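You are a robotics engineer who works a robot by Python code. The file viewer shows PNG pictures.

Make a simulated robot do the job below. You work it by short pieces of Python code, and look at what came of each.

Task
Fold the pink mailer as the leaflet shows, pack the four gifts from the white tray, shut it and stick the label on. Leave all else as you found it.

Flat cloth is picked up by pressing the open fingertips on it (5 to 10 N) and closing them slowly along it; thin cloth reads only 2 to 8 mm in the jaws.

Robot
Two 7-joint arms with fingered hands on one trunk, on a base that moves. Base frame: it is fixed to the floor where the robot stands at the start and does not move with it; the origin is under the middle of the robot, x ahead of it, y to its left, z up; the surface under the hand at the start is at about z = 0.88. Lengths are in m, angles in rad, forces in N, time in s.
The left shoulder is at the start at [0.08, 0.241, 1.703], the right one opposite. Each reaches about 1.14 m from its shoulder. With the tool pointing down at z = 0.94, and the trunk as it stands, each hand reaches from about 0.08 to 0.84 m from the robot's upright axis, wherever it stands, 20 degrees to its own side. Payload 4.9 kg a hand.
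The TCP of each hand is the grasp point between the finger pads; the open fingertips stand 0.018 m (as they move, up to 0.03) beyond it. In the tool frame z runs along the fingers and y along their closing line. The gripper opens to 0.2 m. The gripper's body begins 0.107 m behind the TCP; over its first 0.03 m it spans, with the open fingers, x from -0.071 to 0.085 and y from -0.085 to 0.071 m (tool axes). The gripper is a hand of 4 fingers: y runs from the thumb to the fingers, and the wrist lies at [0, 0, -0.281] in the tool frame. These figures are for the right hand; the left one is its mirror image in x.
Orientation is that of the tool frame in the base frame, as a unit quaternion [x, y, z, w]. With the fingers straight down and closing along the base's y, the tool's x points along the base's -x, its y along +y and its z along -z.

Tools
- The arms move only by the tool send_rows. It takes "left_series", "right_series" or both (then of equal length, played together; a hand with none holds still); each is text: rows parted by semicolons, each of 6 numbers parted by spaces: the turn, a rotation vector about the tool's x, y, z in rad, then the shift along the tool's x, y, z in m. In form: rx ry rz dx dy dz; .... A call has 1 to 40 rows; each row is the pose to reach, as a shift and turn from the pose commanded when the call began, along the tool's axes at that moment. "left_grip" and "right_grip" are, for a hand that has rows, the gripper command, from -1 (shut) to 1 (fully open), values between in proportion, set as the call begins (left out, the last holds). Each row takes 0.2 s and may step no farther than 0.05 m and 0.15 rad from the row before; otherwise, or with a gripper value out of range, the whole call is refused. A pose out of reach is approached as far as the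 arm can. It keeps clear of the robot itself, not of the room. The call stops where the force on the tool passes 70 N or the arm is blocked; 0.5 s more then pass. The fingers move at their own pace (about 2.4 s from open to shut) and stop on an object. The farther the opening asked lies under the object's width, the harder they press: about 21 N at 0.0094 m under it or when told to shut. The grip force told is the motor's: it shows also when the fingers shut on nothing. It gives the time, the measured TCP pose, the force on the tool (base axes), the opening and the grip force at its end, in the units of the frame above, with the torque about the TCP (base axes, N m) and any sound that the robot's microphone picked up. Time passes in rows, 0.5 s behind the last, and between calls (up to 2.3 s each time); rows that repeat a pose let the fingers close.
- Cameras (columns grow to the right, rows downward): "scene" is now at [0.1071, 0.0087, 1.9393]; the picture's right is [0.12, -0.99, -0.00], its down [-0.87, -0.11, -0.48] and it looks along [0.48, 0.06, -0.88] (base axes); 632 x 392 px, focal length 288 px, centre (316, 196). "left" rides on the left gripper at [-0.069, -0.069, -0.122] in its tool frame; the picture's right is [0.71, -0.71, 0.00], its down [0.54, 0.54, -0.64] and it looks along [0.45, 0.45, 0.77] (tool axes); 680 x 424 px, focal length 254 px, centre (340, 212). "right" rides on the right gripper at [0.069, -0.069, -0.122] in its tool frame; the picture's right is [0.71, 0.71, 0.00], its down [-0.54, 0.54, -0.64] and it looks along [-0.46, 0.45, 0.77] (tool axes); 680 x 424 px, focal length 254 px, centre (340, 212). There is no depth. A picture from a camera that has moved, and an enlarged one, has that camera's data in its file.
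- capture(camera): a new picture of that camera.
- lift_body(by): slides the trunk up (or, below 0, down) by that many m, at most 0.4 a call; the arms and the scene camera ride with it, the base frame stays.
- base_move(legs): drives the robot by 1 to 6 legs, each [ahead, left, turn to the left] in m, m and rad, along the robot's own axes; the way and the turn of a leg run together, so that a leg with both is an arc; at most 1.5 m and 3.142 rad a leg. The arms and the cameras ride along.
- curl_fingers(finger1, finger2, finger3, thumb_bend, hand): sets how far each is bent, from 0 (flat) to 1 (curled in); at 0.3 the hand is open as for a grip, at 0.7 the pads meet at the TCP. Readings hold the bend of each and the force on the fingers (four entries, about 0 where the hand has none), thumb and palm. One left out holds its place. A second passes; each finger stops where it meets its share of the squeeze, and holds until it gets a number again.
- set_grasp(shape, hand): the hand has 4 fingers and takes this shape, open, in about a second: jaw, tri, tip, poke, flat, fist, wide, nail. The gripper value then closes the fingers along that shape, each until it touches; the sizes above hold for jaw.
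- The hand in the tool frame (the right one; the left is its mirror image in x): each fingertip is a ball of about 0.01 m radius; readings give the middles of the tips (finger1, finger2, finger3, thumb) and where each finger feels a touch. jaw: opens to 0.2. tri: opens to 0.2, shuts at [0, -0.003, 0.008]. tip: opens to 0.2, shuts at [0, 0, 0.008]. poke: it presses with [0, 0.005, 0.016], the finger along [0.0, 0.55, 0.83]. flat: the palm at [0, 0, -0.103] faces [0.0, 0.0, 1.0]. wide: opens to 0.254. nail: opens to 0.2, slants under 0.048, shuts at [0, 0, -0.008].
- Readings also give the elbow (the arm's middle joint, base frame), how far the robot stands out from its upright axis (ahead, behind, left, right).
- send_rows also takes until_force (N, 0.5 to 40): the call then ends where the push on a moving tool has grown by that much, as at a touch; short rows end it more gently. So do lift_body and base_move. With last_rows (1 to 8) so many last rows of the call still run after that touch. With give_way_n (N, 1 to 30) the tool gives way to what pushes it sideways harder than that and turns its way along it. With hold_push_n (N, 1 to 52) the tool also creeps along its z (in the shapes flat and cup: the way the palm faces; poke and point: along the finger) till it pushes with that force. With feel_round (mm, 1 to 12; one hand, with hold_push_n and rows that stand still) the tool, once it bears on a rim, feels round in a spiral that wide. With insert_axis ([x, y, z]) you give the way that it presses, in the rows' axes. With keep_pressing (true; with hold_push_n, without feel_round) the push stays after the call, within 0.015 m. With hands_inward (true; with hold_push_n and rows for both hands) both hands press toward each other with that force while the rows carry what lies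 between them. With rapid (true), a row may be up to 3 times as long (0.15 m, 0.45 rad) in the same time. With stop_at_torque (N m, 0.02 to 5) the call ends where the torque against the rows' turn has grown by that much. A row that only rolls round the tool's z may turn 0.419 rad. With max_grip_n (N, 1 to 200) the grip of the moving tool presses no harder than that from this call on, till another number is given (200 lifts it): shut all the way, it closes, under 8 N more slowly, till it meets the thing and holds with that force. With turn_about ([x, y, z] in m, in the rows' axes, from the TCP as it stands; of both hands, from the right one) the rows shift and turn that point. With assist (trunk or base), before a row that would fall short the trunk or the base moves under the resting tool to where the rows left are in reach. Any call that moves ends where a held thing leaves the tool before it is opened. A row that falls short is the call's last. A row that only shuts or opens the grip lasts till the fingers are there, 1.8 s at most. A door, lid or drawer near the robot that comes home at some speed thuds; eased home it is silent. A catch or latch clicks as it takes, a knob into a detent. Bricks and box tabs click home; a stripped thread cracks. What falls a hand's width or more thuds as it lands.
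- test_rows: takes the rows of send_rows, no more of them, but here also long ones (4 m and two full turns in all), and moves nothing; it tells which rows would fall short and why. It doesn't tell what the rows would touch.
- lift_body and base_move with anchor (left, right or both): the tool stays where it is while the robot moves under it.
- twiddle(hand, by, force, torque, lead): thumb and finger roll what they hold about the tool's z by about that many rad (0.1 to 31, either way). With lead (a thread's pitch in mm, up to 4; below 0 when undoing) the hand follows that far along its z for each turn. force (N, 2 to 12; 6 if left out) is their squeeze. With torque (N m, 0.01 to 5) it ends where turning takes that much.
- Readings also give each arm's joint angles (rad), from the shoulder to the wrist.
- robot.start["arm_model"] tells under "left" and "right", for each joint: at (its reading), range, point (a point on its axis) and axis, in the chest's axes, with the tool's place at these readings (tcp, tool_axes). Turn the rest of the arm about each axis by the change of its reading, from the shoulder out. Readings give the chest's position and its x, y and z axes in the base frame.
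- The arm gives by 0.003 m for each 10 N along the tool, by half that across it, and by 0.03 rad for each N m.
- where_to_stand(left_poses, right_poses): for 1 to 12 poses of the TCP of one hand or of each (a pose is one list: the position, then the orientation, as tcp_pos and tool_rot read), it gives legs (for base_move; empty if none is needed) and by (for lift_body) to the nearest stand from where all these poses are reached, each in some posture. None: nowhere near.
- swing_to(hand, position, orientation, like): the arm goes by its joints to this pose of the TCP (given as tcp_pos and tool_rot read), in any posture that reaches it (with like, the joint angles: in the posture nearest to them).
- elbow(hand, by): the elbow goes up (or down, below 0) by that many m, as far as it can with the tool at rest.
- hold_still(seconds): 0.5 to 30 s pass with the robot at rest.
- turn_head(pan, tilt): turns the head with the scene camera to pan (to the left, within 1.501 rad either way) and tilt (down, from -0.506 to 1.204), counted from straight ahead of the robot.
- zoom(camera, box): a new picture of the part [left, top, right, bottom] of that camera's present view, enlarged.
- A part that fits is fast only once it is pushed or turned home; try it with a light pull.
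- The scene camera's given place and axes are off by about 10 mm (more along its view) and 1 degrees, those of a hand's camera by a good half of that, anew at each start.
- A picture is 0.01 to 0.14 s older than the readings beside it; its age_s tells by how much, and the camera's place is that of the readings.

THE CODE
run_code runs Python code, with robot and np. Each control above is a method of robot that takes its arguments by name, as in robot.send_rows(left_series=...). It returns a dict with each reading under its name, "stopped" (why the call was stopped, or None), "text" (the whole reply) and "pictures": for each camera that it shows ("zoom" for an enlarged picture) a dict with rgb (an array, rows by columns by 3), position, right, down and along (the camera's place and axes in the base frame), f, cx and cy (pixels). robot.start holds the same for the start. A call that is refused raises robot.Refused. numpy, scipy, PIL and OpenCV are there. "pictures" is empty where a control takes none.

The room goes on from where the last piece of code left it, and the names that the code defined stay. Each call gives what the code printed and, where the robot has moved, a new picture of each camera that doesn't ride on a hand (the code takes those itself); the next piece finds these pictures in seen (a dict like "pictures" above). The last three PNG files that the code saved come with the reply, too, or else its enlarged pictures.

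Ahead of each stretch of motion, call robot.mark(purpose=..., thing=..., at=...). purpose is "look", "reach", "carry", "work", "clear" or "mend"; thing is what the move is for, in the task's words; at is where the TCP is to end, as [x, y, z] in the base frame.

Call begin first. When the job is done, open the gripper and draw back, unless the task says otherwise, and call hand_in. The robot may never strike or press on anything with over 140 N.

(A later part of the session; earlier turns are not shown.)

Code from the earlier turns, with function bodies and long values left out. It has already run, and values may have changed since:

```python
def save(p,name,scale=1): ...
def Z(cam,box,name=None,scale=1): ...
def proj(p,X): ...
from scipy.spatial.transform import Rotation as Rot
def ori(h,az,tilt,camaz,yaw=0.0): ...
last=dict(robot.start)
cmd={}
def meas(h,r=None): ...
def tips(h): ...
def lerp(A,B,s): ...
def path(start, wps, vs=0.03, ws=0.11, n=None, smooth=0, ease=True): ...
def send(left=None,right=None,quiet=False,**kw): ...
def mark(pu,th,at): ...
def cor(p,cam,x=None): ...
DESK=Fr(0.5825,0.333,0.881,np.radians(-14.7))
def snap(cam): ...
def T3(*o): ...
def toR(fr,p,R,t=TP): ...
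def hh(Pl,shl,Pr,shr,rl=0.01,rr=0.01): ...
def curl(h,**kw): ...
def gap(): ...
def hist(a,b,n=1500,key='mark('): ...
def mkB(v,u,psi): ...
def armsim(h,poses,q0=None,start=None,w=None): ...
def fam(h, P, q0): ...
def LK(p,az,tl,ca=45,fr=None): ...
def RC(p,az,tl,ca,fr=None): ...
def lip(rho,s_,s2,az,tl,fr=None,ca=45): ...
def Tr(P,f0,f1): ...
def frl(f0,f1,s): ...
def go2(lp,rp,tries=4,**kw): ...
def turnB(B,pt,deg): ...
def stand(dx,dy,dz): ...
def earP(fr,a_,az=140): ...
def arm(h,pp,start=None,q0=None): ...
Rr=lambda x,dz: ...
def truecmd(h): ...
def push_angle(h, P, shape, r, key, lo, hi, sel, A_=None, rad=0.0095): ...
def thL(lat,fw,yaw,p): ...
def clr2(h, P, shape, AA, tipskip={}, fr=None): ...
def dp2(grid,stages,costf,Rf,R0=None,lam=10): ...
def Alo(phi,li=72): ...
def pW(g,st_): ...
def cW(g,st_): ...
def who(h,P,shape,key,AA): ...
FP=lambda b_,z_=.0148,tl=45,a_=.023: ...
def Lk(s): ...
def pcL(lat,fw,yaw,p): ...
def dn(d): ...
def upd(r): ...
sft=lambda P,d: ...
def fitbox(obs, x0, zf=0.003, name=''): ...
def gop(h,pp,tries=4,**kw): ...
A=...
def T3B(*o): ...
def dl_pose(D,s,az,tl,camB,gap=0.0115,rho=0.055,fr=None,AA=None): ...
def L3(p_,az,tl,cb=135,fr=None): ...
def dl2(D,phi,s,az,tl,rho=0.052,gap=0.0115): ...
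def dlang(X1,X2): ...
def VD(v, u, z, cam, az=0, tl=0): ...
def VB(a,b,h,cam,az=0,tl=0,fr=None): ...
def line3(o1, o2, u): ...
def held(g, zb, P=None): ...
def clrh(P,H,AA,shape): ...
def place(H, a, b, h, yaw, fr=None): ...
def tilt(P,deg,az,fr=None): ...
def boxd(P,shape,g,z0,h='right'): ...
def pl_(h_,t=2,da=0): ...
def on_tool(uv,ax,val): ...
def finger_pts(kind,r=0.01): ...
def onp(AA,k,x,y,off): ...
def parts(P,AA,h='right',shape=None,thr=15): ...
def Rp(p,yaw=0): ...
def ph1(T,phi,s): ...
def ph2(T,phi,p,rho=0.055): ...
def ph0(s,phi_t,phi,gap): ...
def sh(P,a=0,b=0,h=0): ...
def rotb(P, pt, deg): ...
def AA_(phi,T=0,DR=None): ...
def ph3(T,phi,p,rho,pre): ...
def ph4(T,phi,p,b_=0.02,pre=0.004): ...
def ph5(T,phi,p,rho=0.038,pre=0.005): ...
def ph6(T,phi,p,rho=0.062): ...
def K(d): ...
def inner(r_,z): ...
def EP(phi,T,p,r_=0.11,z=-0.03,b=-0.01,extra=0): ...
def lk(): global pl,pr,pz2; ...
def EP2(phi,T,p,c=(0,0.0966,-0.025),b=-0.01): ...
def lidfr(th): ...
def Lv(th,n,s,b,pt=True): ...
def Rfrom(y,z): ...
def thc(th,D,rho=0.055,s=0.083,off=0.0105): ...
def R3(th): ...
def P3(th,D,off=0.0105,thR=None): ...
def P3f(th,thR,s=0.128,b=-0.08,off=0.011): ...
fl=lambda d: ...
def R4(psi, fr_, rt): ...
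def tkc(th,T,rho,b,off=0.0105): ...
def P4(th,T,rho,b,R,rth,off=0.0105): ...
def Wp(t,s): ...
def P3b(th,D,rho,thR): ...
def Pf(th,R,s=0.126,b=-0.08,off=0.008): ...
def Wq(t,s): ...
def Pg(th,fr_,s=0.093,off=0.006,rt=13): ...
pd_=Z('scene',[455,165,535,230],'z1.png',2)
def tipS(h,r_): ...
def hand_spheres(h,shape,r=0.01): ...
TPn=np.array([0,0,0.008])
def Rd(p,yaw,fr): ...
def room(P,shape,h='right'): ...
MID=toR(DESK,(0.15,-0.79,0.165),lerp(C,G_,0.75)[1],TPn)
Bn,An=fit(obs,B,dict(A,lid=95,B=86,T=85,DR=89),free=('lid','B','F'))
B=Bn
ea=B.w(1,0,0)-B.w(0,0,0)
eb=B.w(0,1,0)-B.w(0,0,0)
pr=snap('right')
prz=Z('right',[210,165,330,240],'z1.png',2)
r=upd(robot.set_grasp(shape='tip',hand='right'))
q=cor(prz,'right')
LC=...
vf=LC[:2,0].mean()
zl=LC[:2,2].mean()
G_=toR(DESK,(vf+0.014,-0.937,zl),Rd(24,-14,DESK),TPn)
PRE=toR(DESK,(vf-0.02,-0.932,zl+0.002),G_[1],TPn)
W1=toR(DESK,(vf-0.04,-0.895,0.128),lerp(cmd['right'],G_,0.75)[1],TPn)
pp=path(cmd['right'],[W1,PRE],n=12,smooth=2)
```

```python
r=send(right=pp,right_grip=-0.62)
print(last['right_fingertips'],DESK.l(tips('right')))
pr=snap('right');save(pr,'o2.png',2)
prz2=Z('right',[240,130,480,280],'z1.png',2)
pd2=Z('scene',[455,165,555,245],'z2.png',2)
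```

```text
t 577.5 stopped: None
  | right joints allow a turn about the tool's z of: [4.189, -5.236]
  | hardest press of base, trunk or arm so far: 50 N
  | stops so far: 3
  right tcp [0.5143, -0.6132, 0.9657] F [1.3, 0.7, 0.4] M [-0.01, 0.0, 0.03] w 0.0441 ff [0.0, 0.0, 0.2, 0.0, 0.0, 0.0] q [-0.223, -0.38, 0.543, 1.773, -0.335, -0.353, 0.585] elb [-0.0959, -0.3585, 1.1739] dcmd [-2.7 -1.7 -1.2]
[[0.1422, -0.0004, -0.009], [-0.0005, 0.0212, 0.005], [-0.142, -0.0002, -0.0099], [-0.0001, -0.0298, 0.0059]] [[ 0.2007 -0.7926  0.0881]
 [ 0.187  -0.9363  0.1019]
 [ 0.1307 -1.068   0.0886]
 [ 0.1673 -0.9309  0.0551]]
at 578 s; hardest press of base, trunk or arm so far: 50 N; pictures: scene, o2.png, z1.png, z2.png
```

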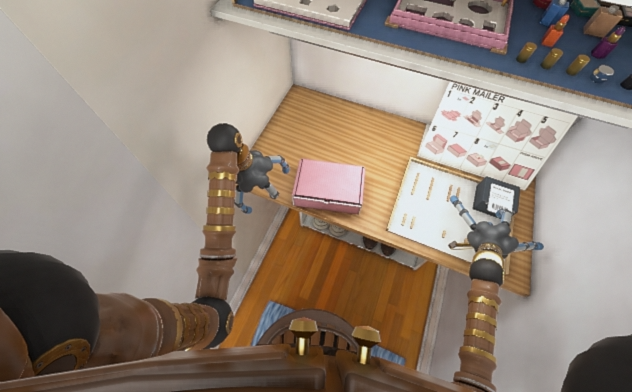

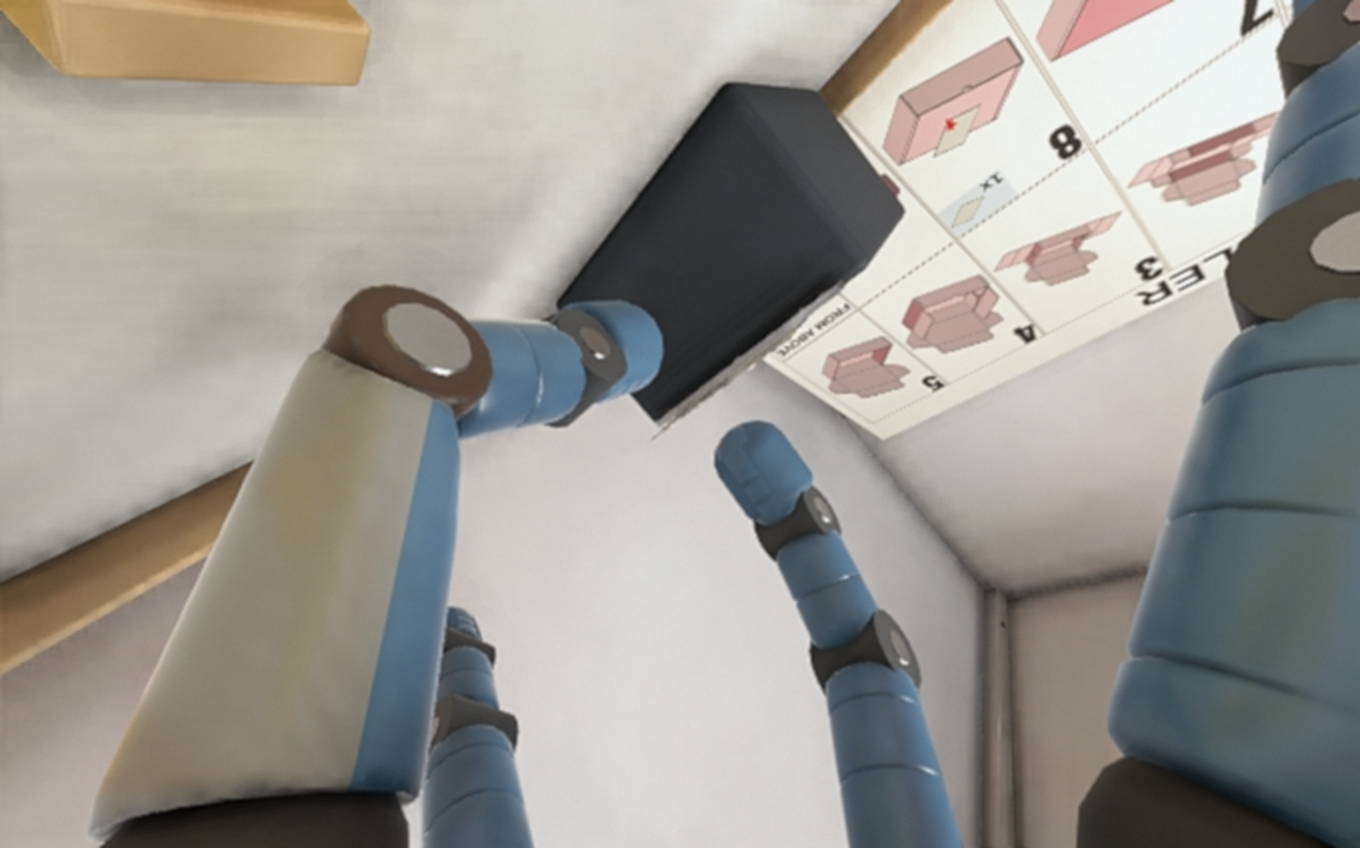

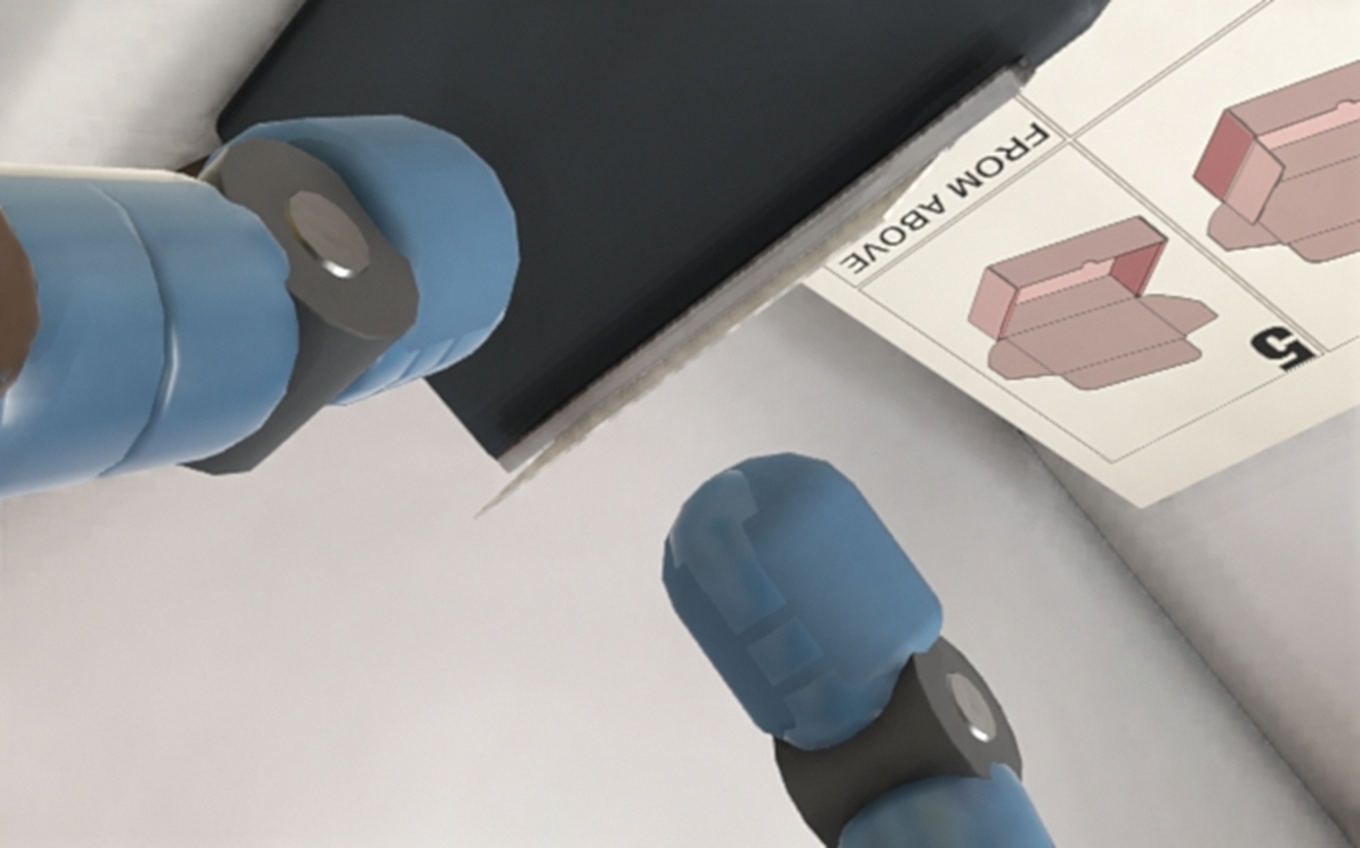

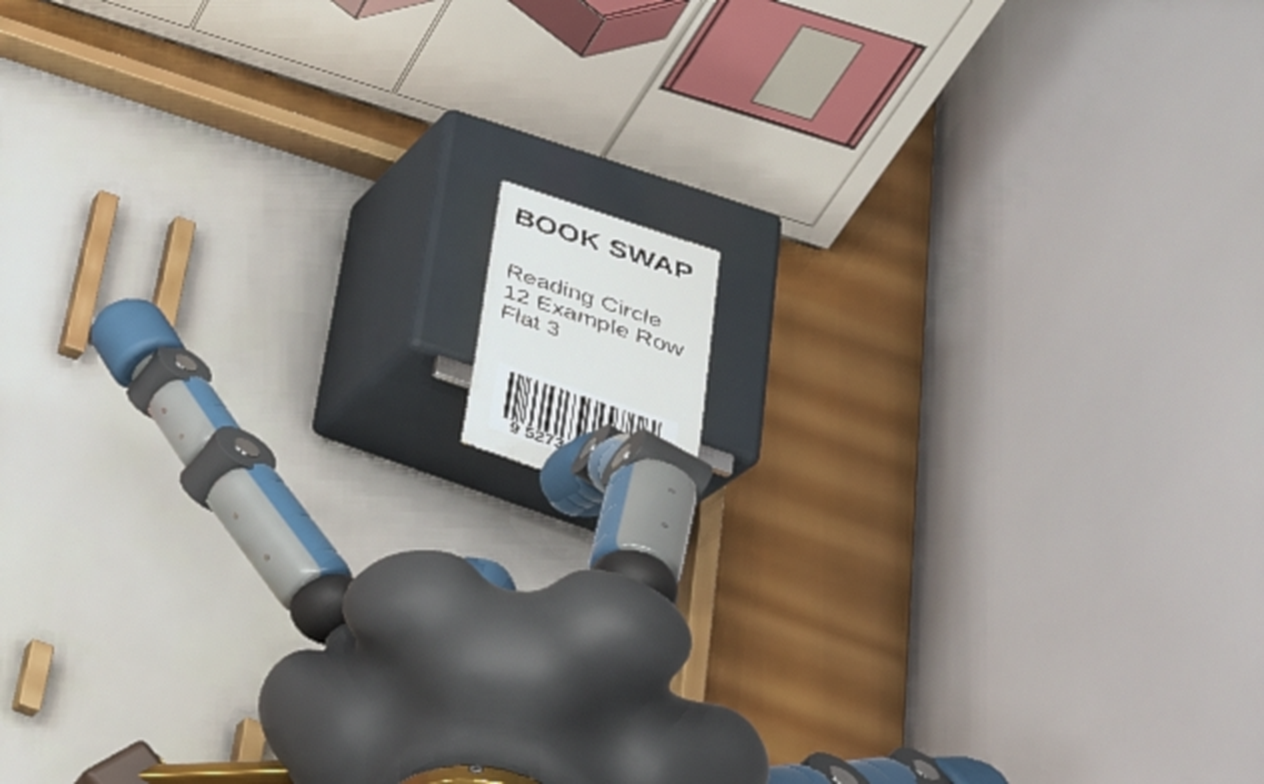

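```python
print(T3((pd_,'scene',548,546),(prz2,'right',940,152),(prz,'right',505,295)),T3((pd_,'scene',830,642),(prz2,'right',476,517),(prz,'right',150,697)))
print(T3((prz2,'right',940,152),(prz,'right',505,295)),T3((prz2,'right',476,517),(prz,'right',150,697)))
print('lip',T3((prz2,'right',1012,68),(prz,'right',740,175),(pd_,'scene',513,467)))
q=cor(prz2,'right');print(DESK.l(q['position']),(proj(q,tips('right')[[1,3]])*2).round())
print(DESK.l(meas('right')[0]),DESK.l(cmd['right'][0]),DESK.l(truecmd('right')[0]))
```

```text
(array([ 0.2031, -0.9041,  0.0813]), array([0.0032, 0.0061, 0.0035])) (array([ 0.2024, -0.9842,  0.0815]), array([0.0012, 0.0003, 0.0014]))
(array([ 0.1964, -0.8983,  0.0817]), array([0.004, 0.004])) (array([ 0.1995, -0.9817,  0.0816]), array([0.0003, 0.0003]))
lip (array([ 0.2272, -0.8958,  0.0789]), array([0.001 , 0.001 , 0.0008]))
[ 0.0576 -0.8376  0.066 ] [[760. 544.]
 [429. 268.]]
[ 0.1741 -0.9325  0.0847] [ 0.1763 -0.9302  0.0859] [ 0.1741 -0.9305  0.084 ]
at 578 s; hardest press of base, trunk or arm so far: 50 N; pictures: scene
```

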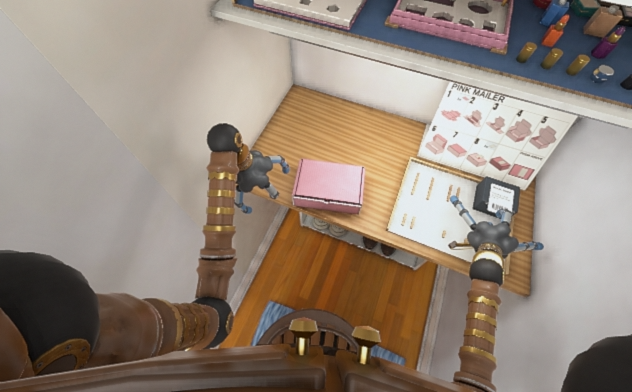

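```python
cmd['right']=truecmd('right')
G_=toR(DESK,(0.2152,-0.938,0.0818),Rd(24,-14,DESK),np.array([0,0,0.007]))
pp=path(cmd['right'],[G_],n=4)
r=send(right=pp)
print(last['right_fingertips'],DESK.l(tips('right')))
r=send(right=[G_]*2,right_grip=-1,max_grip_n=10)
print(last['right_fingertips'],DESK.l(tips('right')),last['right_touch'],last['right_grip_force'])
pr=snap('right');save(pr,'o2.png',2)
prz2=Z('right',[240,130,480,280],'z1.png',2)
pd2=Z('scene',[455,165,555,245],'z2.png',2)
```

```text
t 578.9 stopped: None
  | right joints allow a turn about the tool's z of: [4.189, -5.236]
  | hardest press of base, trunk or arm so far: 50 N
  | stops so far: 3
  right tcp [0.5466, -0.6275, 0.9671] F [-0.5, -0.2, 0.8] M [-0.01, 0.01, 0.0] w 0.0384 ff [0.0, 0.0, 0.0, 0.1, 0.0, 0.0] q [-0.293, -0.305, 0.634, 1.707, -0.29, -0.347, 0.513] elb [-0.0629, -0.3643, 1.1694] dcmd [-0.4 -1.7  1.5]
[[0.1464, -0.0003, -0.0129], [-0.0006, 0.0287, 0.0084], [-0.1462, -0.0005, -0.0125], [-0.0003, -0.0291, 0.0083]] [[ 0.2331 -0.7932  0.0904]
 [ 0.2276 -0.9434  0.1089]
 [ 0.1622 -1.0771  0.0913]
 [ 0.2048 -0.9376  0.0561]]
t 580.8 stopped: None
  | right joints allow a turn about the tool's z of: [4.189, -5.236]
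  | hardest press of base, trunk or arm so far: 50 N
  | stops so far: 3
  right tcp [0.5471, -0.6267, 0.9648] F [1.5, -1.2, 1.1] M [-0.06, -0.03, 0.01] w 0.0 ff [0.0, 9.3, 0.1, 0.0, 6.6, 0.0] q [-0.293, -0.305, 0.634, 1.707, -0.291, -0.346, 0.513] elb [-0.0594, -0.362, 1.1651] dcmd [ 0.1 -0.9 -0.8]
[[0.1396, -0.0002, -0.0089], [0.0, 0.0117, 0.0078], [-0.1398, 0.0007, -0.0077], [-0.0001, -0.005, 0.0083]] [[ 0.2351 -0.7998  0.0868]
 [ 0.2208 -0.9401  0.0913]
 [ 0.1689 -1.0713  0.088 ]
 [ 0.2147 -0.9387  0.0759]] [None, [-0.0003, 0.0041, 0.0098], None, [0.0002, 0.0021, 0.0045]] 10.3
at 581 s; hardest press of base, trunk or arm so far: 50 N; pictures: scene, o2.png, z1.png, z2.png
```

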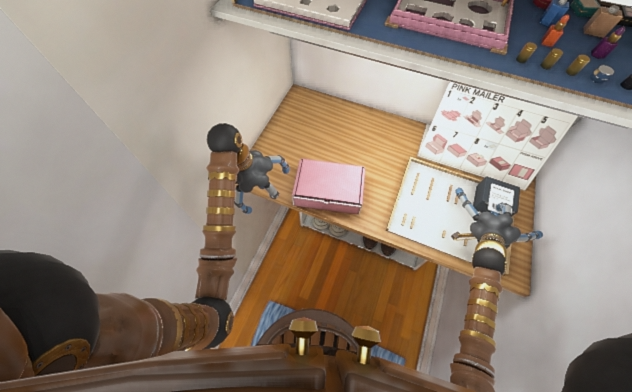

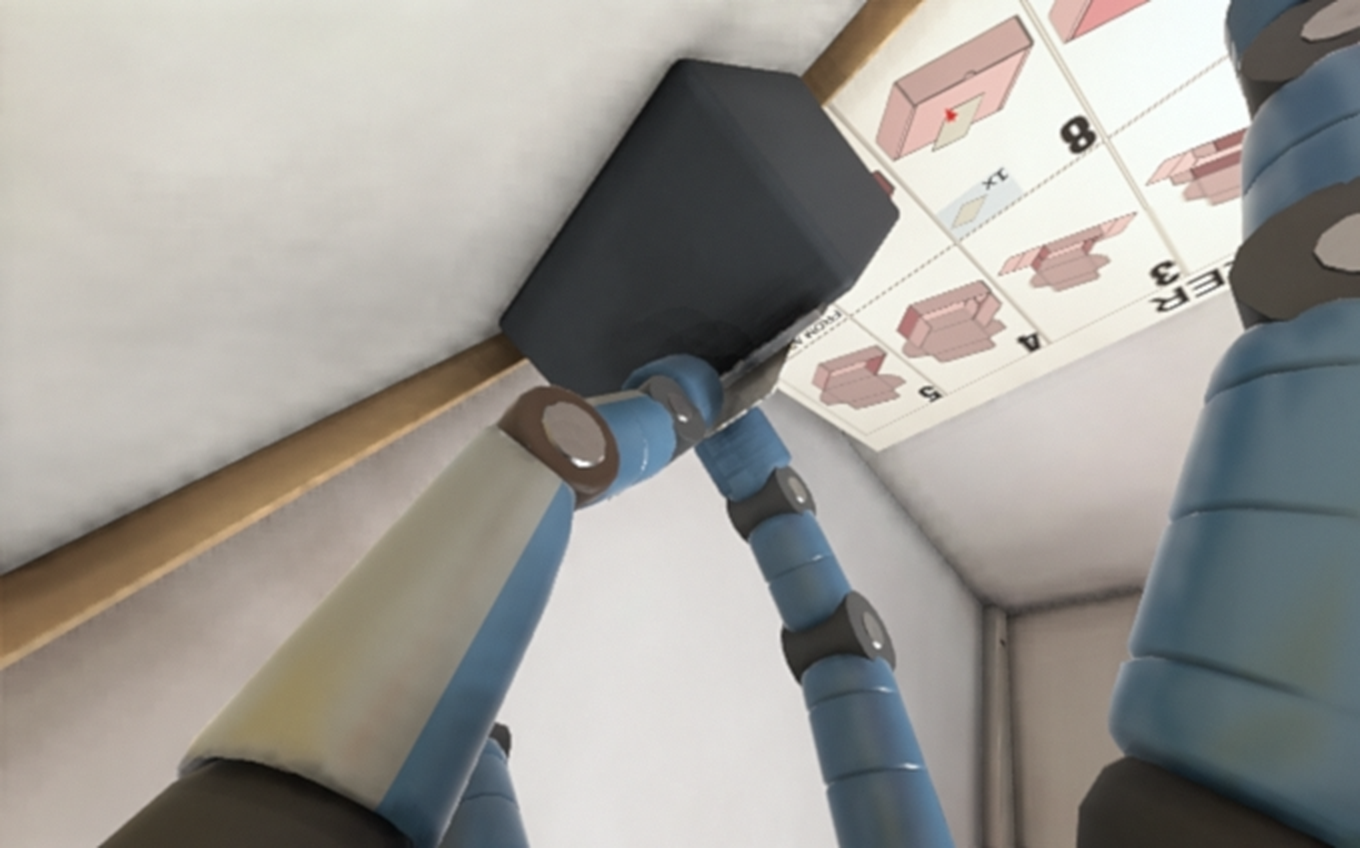

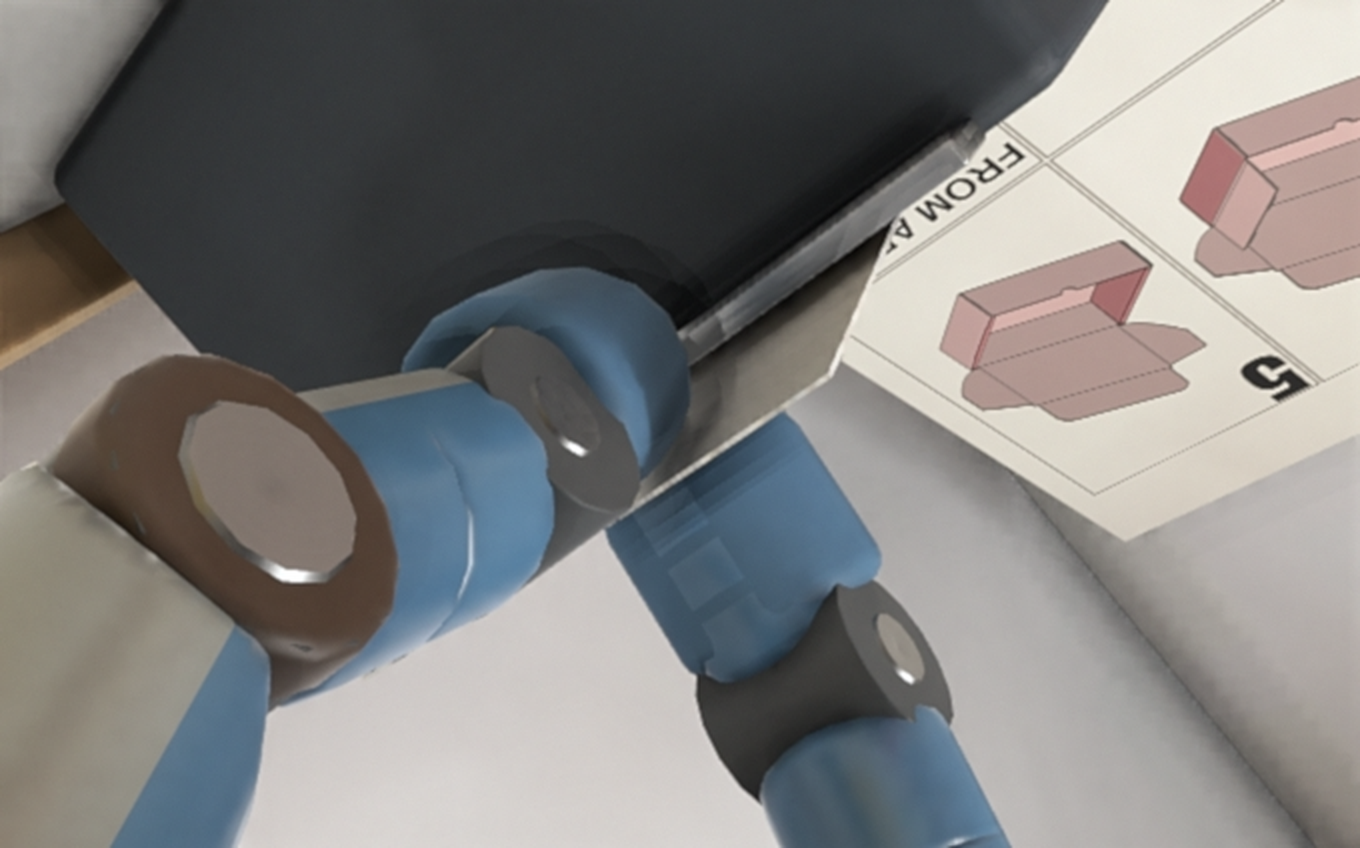

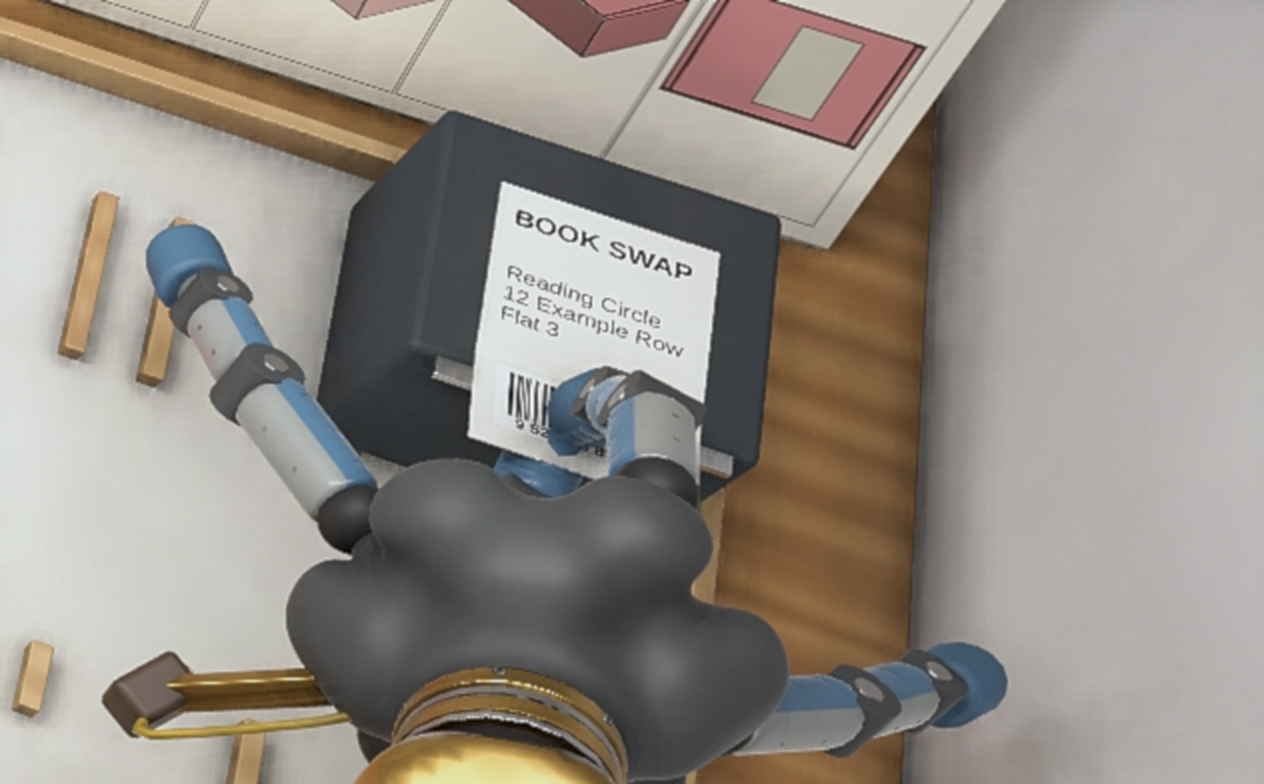

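```python
C=cmd['right'];ev=DESK.w(1,0,0)-DESK.w(0,0,0);eu=DESK.w(0,-1,0)-DESK.w(0,0,0)
def sd(P,v=0,u=0,z=0):return P[0]+v*ev+u*eu+z*np.array([0,0,1.]),P[1]
pp=[sd(C,v=v_,z=z_,u=u_) for v_,z_,u_ in((-0.004,0.003,0),(-0.010,0.009,0),(-0.016,0.018,-0.001),(-0.021,0.030,-0.003),(-0.024,0.044,-0.006),(-0.025,0.055,-0.010))]
mark('carry','label',B.w(-0.04,-0.015,0.11))
r=send(right=pp,until_force=7)
print(last['right_fingertips'],DESK.l(tips('right')),last['right_touch'],last['right_grip_force'])
pr=snap('right');save(pr,'o2.png',2)
pd2=Z('scene',[455,165,555,245],'z2.png',2)
```

```text
t 582.1 stopped: stopped in row 2 (right hand): the force on the tool changed by as much as was asked; the commanded pose now lies on the row's line, as far along as the tool got
  | right joints allow a turn about the tool's z of: [4.189, -5.236]
  | hardest press of base, trunk or arm so far: 50 N
  | stops so far: 3
  | stopped in row 2 (right hand): the force on the tool changed by as much as was asked; the commanded pose now lies on the row's line, as far along as the tool got
  right tcp [0.5447, -0.6268, 0.9675] F [-1.4, -0.5, 2.1] M [-0.01, -0.04, -0.04] w 0.0 ff [0.0, 10.5, 0.0, 0.1, 8.7, 0.0] q [-0.286, -0.311, 0.627, 1.714, -0.293, -0.347, 0.517] elb [-0.0632, -0.3609, 1.1689] dcmd [0. 0. 0.]
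[[0.1169, 0.0002, 0.0046], [0.0, 0.0117, 0.0078], [-0.1157, 0.0007, 0.0063], [0.0, -0.0033, 0.0068]] [[ 0.2397 -0.8257  0.0844]
 [ 0.2185 -0.9409  0.094 ]
 [ 0.1846 -1.0516  0.085 ]
 [ 0.2117 -0.9392  0.0807]] [None, [0.0, 0.0047, 0.0092], None, [0.0001, 0.0016, 0.0061]] 10.0
at 582 s; hardest press of base, trunk or arm so far: 50 N; pictures: scene, o2.png, z2.png
```

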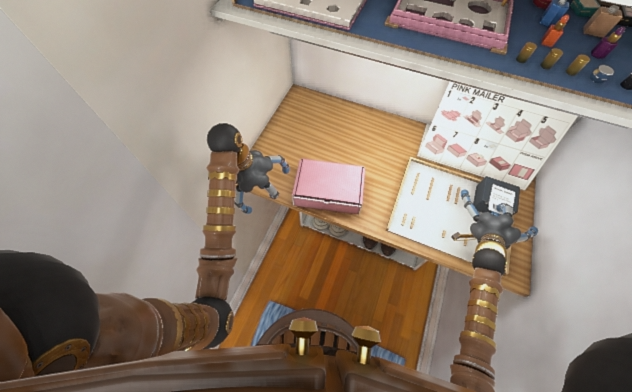

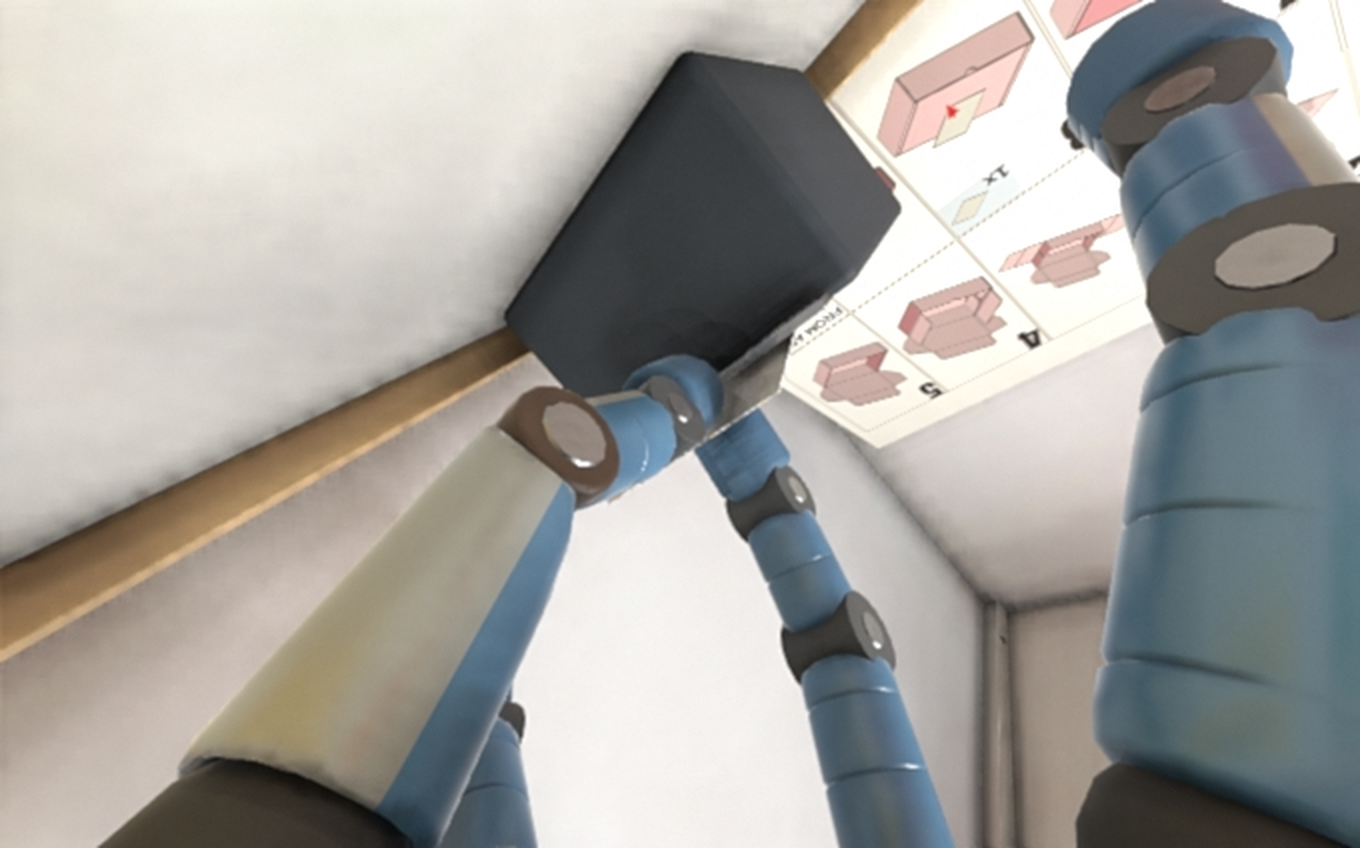

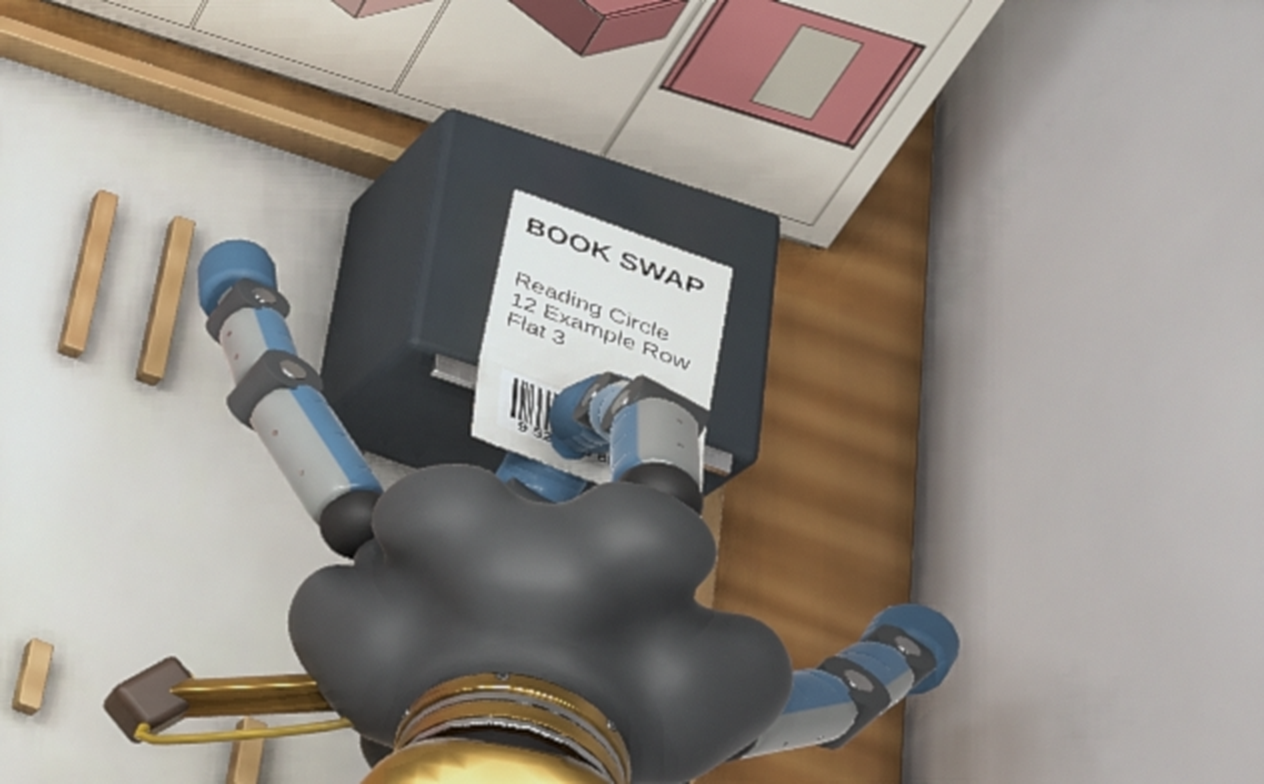

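```python
cmd['right']=truecmd('right');C=cmd['right']
pp=[sd(C,v=v_,z=z_,u=u_) for v_,z_,u_ in((-0.004,0.007,0),(-0.010,0.022,-0.001),(-0.015,0.042,-0.006),(-0.018,0.060,-0.016),(-0.019,0.068,-0.026))]
r=send(right=pp)
print(last['right_fingertips'],DESK.l(tips('right')),last['right_touch'],last['right_grip_force'],last['right_bend'])
pr=snap('right');save(pr,'o2.png',2)
pd2=Z('scene',[455,165,555,245],'z2.png',2)
```

```text
t 584.2 stopped: None
  | right joints allow a turn about the tool's z of: [4.189, -5.061]
  | hardest press of base, trunk or arm so far: 50 N
  | stops so far: 3
  right tcp [0.5318, -0.5954, 1.034] F [0.9, 0.3, -0.1] M [0.04, -0.02, 0.02] w 0.0 ff [0.0, 8.3, 0.0, 0.1, 9.0, 0.0] q [-0.243, -0.384, 0.532, 1.937, -0.3, -0.508, 0.545] elb [-0.0924, -0.3632, 1.1771] dcmd [-1.6  0.6  0.8]
[[0.1161, -0.0001, 0.0064], [-0.0001, 0.0105, 0.0075], [-0.1157, 0.0007, 0.0063], [-0.0002, -0.0048, 0.0064]] [[ 0.2207 -0.7997  0.1506]
 [ 0.1973 -0.9137  0.1596]
 [ 0.1641 -1.0245  0.1509]
 [ 0.1903 -0.912   0.146 ]] [None, [0.0004, 0.0038, 0.0088], None, [0.0005, 0.0031, 0.007]] 10.4 [0.26, 0.7, 0.26, 0.7]
at 584 s; hardest press of base, trunk or arm so far: 50 N; pictures: scene, o2.png, z2.png
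```

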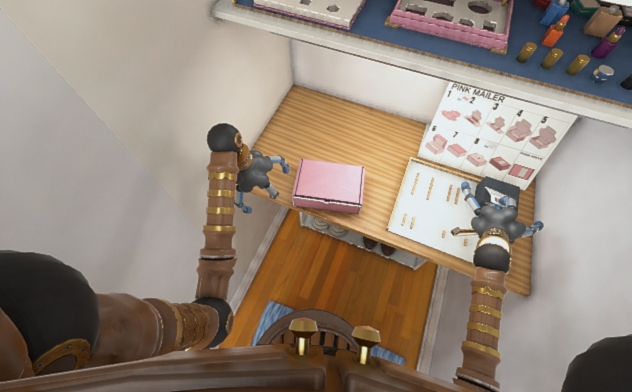

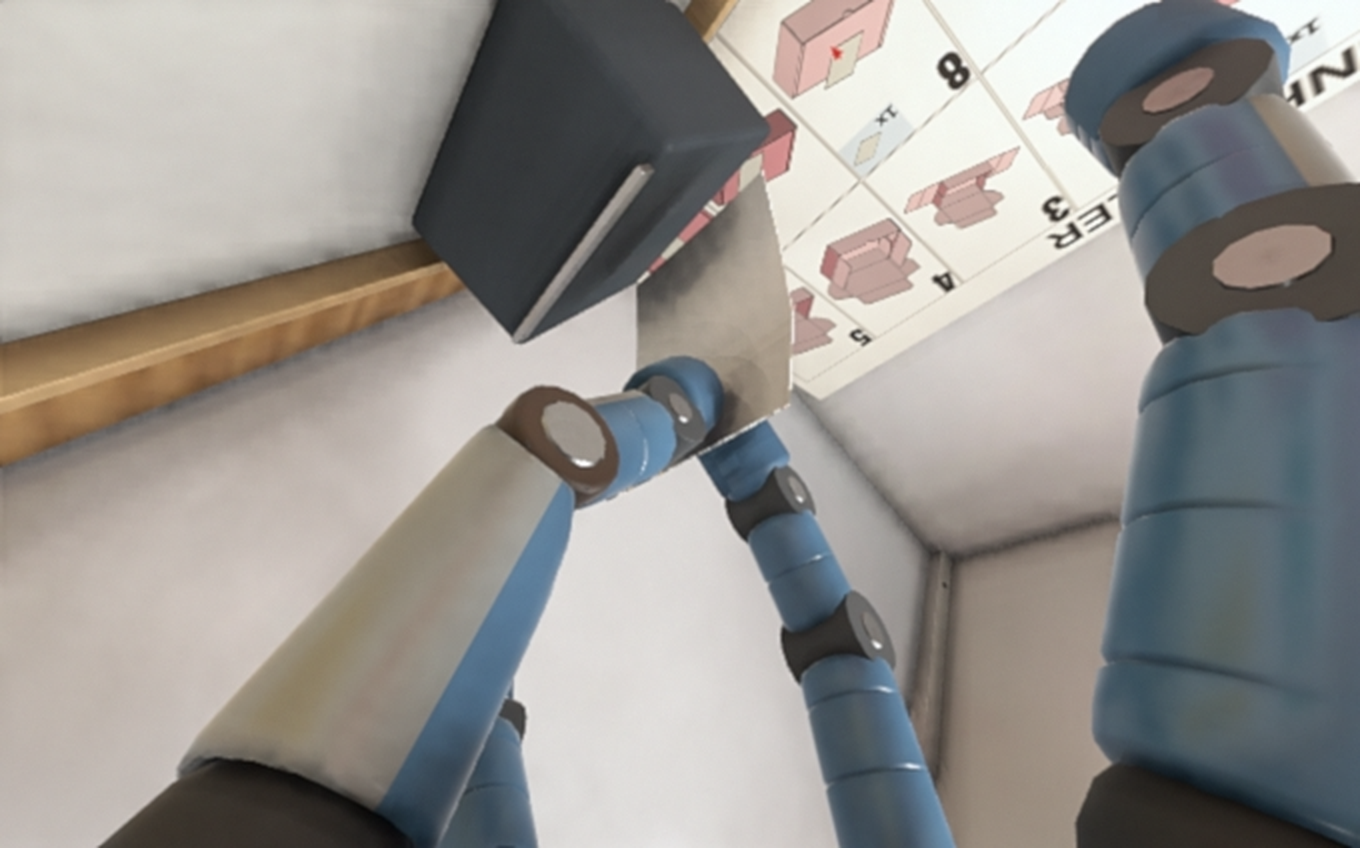

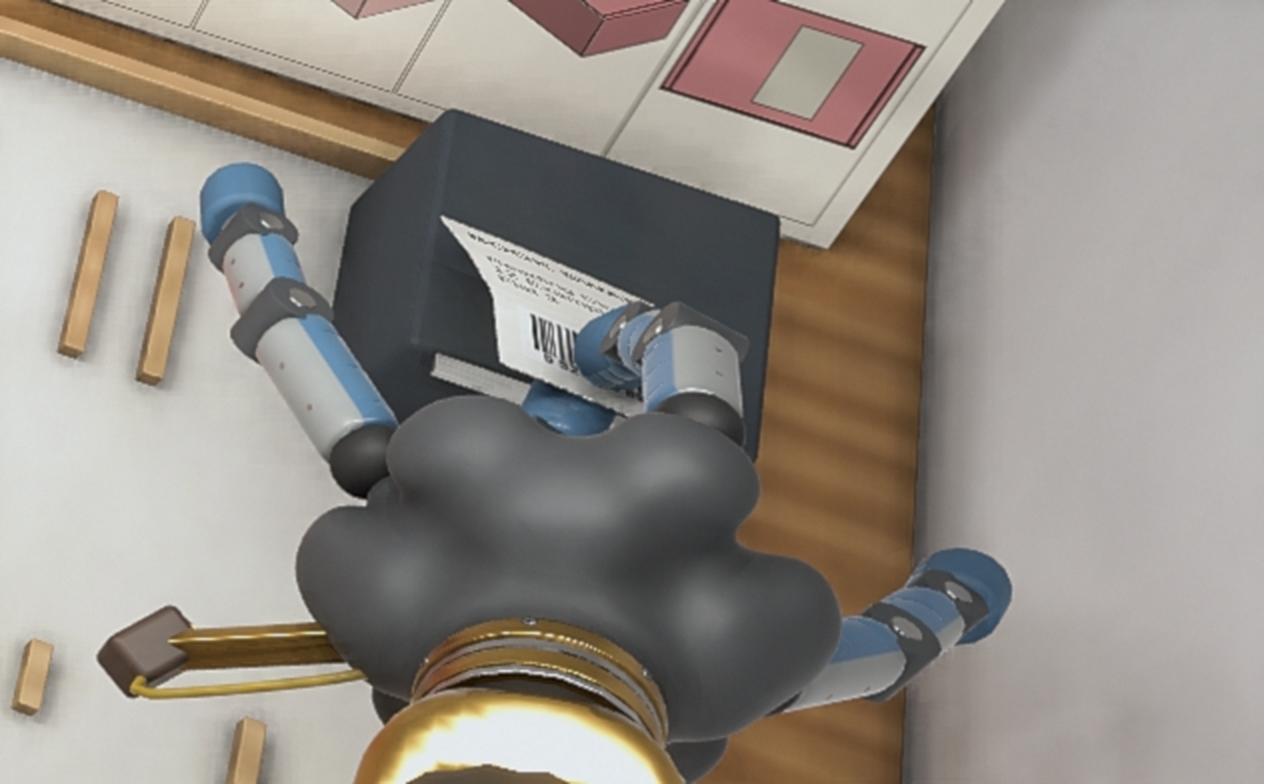

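```python
prz=Z('right',[280,70,440,260],'z1.png',2)
Pm=meas('right')
for a_,b_ in(((500,361),(790,406)),((491,291),(793,338)),((468,252),(780,245)),((441,216),(763,175))):
    X,e=T3((pd2,'scene',*a_),(pr,'right',*b_));print(X,e,Pm[1].T@(DESK.w(*X)-Pm[0]))
```

```text
[ 0.1826 -0.8812  0.1609] [0.0006 0.0006] [ 0.0278  0.0027 -0.0133]
[ 0.2148 -0.882   0.151 ] [0.0027 0.0027] [0.0349 0.0062 0.0194]
[ 0.2473 -0.8821  0.1266] [0.0006 0.0006] [ 0.0427 -0.0035  0.0581]
[ 0.2789 -0.8824  0.1012] [0.0005 0.0005] [ 0.0501 -0.0145  0.0964]
at 584 s; hardest press of base, trunk or arm so far: 50 N; pictures: z1.png
```

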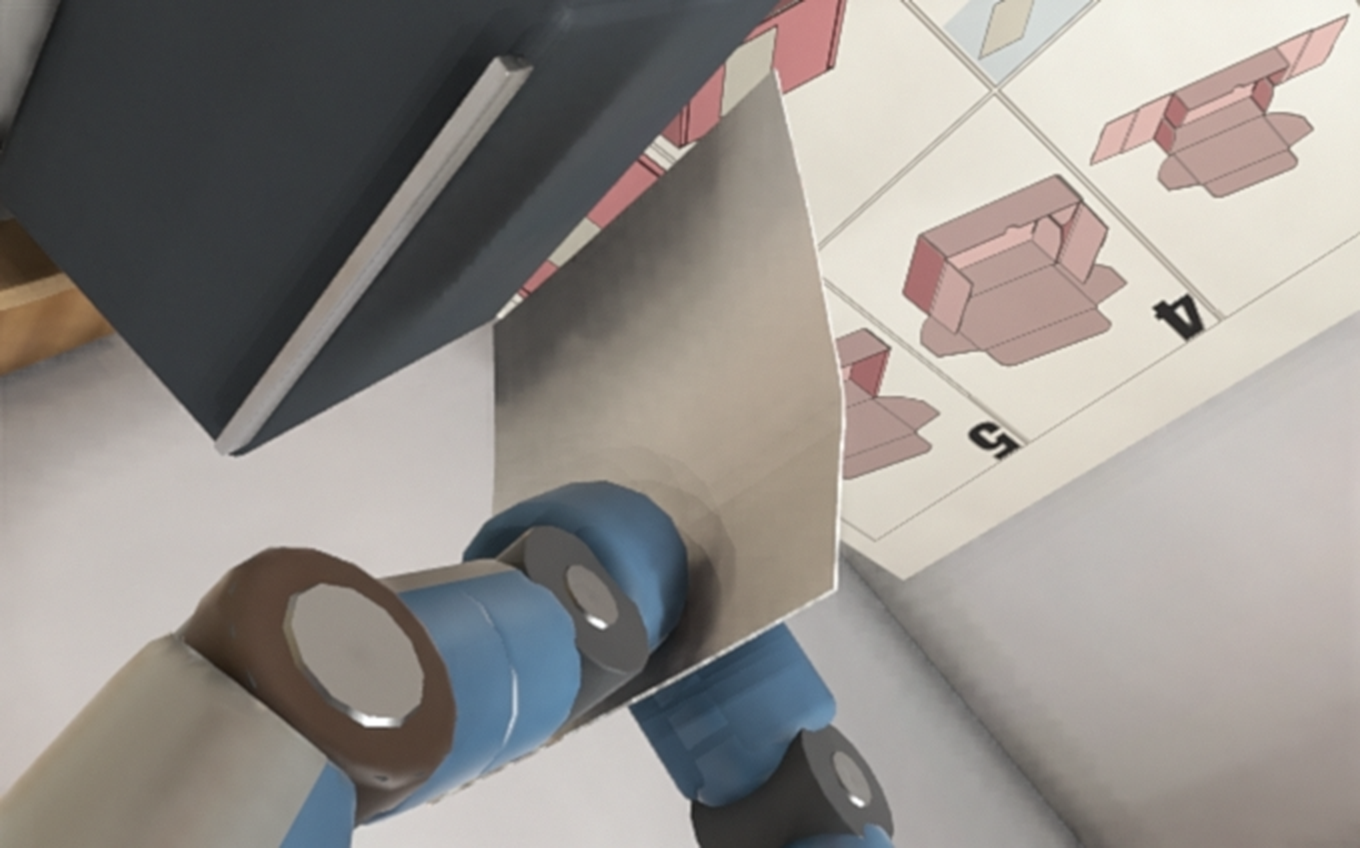

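```python
def tipS(h,r_):
    return hand_spheres(h,(0.116,r_,0.116,r_))
Pm=meas('right');PN=np.array([0,0.0033,0.0075])
print('pinch',DESK.l(Pm[0]+Pm[1]@PN))
Rl=Rot.from_euler('z',B.yaw-DESK.yaw+np.radians(0.7)).as_matrix()@Pm[1]
def PL(a,h,b=-0.0145,dp=0):
    P=toR(B,(a,b,h),Rl,PN);return rotb(P,(a,b,h),dp)
HOV=PL(-0.024,0.147);LOW=PL(-0.036,0.104,dp=3)
print(fl(parts(LOW,A,shape=('TIP',0.01),thr=15)))
PK=np.array([0,0.005,0.016])
def LP(p,az,tl,cam):return toR(B,p,ori('left',az,tl,cam,B.yaw),PK)
for az,tl,cam in((90,20,100),(80,28,100),(65,22,100),(90,30,120),(80,28,80),(100,30,100),(80,28,135)):
    P=LP((0.042,-0.021,0.0765),az,tl,cam)
    print(az,tl,cam,'hh',hh(P,'poke',LOW,('TIP',0.01)),hh(sh(P,h=0.04),'poke',HOV,('TIP',0.01)),fl(parts(P,A,'left','poke',thr=15)),end=' ')
    arm('left',[sh(P,h=0.05),P])
```

```text
pinch [ 0.1945 -0.9129  0.153 ]
{'F:th12': -2.3, 'lid:f118': 14.0, 'lid:th13': 1.0, 'T:th13': 1.0, 'LI:f118': 13.1, 'RO:f318': 12.0, 'RI:f318': 14.8}
90 20 100 hh 16 13 {'lid:th18': -6.0} left err 0.0000 j6 -1.88 -1.68 j7 -2.16 -1.99 j5 0.23 0.23 j4min 1.33 elb x> 0.15 |y|> 0.16 u [0.28 0.32] wrist x> 0.54 wrist u [0.16 0.28]
80 28 100 hh 9 5 {'lid:th18': -7.2} left err 0.0000 j6 -1.9 -1.71 j7 -2.17 -2.04 j5 0.25 0.34 j4min 1.23 elb x> 0.15 |y|> 0.16 u [0.28 0.31] wrist x> 0.55 wrist u [0.16 0.24]
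65 22 100 hh 23 18 {'lid:th18': -6.6} left err 0.0000 j6 -1.93 -1.77 j7 -2.16 -2.01 j5 0.21 0.22 j4min 1.14 elb x> 0.15 |y|> 0.15 u [0.28 0.32] wrist x> 0.55 wrist u [0.16 0.27]
90 30 120 hh 19 16 {'lid:th18': -7.6} left err 0.0000 j6 -1.89 -1.66 j7 -2.11 -1.72 j5 0.25 0.38 j4min 1.32 elb x> 0.15 |y|> 0.17 u [0.28 0.32] wrist x> 0.54 wrist u [0.16 0.23]
80 28 80 hh -2 -8 {'lid:f113': 9.8, 'lid:th18': -6.8} left err 0.0000 j6 -1.89 -1.71 j7 -2.42 -2.22 j5 0.25 0.36 j4min 1.22 elb x> 0.15 |y|> 0.17 u [0.28 0.31] wrist x> 0.54 wrist u [0.16 0.24]
100 30 100 hh 5 3 {'lid:f113': 7.8, 'lid:th18': -7.0} left err 0.0000 j6 -1.87 -1.58 j7 -2.16 -2.04 j5 0.26 0.4 j4min 1.4 elb x> 0.14 |y|> 0.18 u [0.28 0.31] wrist x> 0.54 wrist u [0.16 0.24]
80 28 135 hh 7 2 {'lid:th18': -7.4} left err 0.0000 j6 -1.92 -1.73 j7 -2.07 -1.46 j5 0.24 0.31 j4min 1.24 elb x> 0.15 |y|> 0.16 u [0.28 0.32] wrist x> 0.55 wrist u [0.16 0.24]
at 584 s; hardest press of base, trunk or arm so far: 50 N; pictures: none, as the robot has not moved
```

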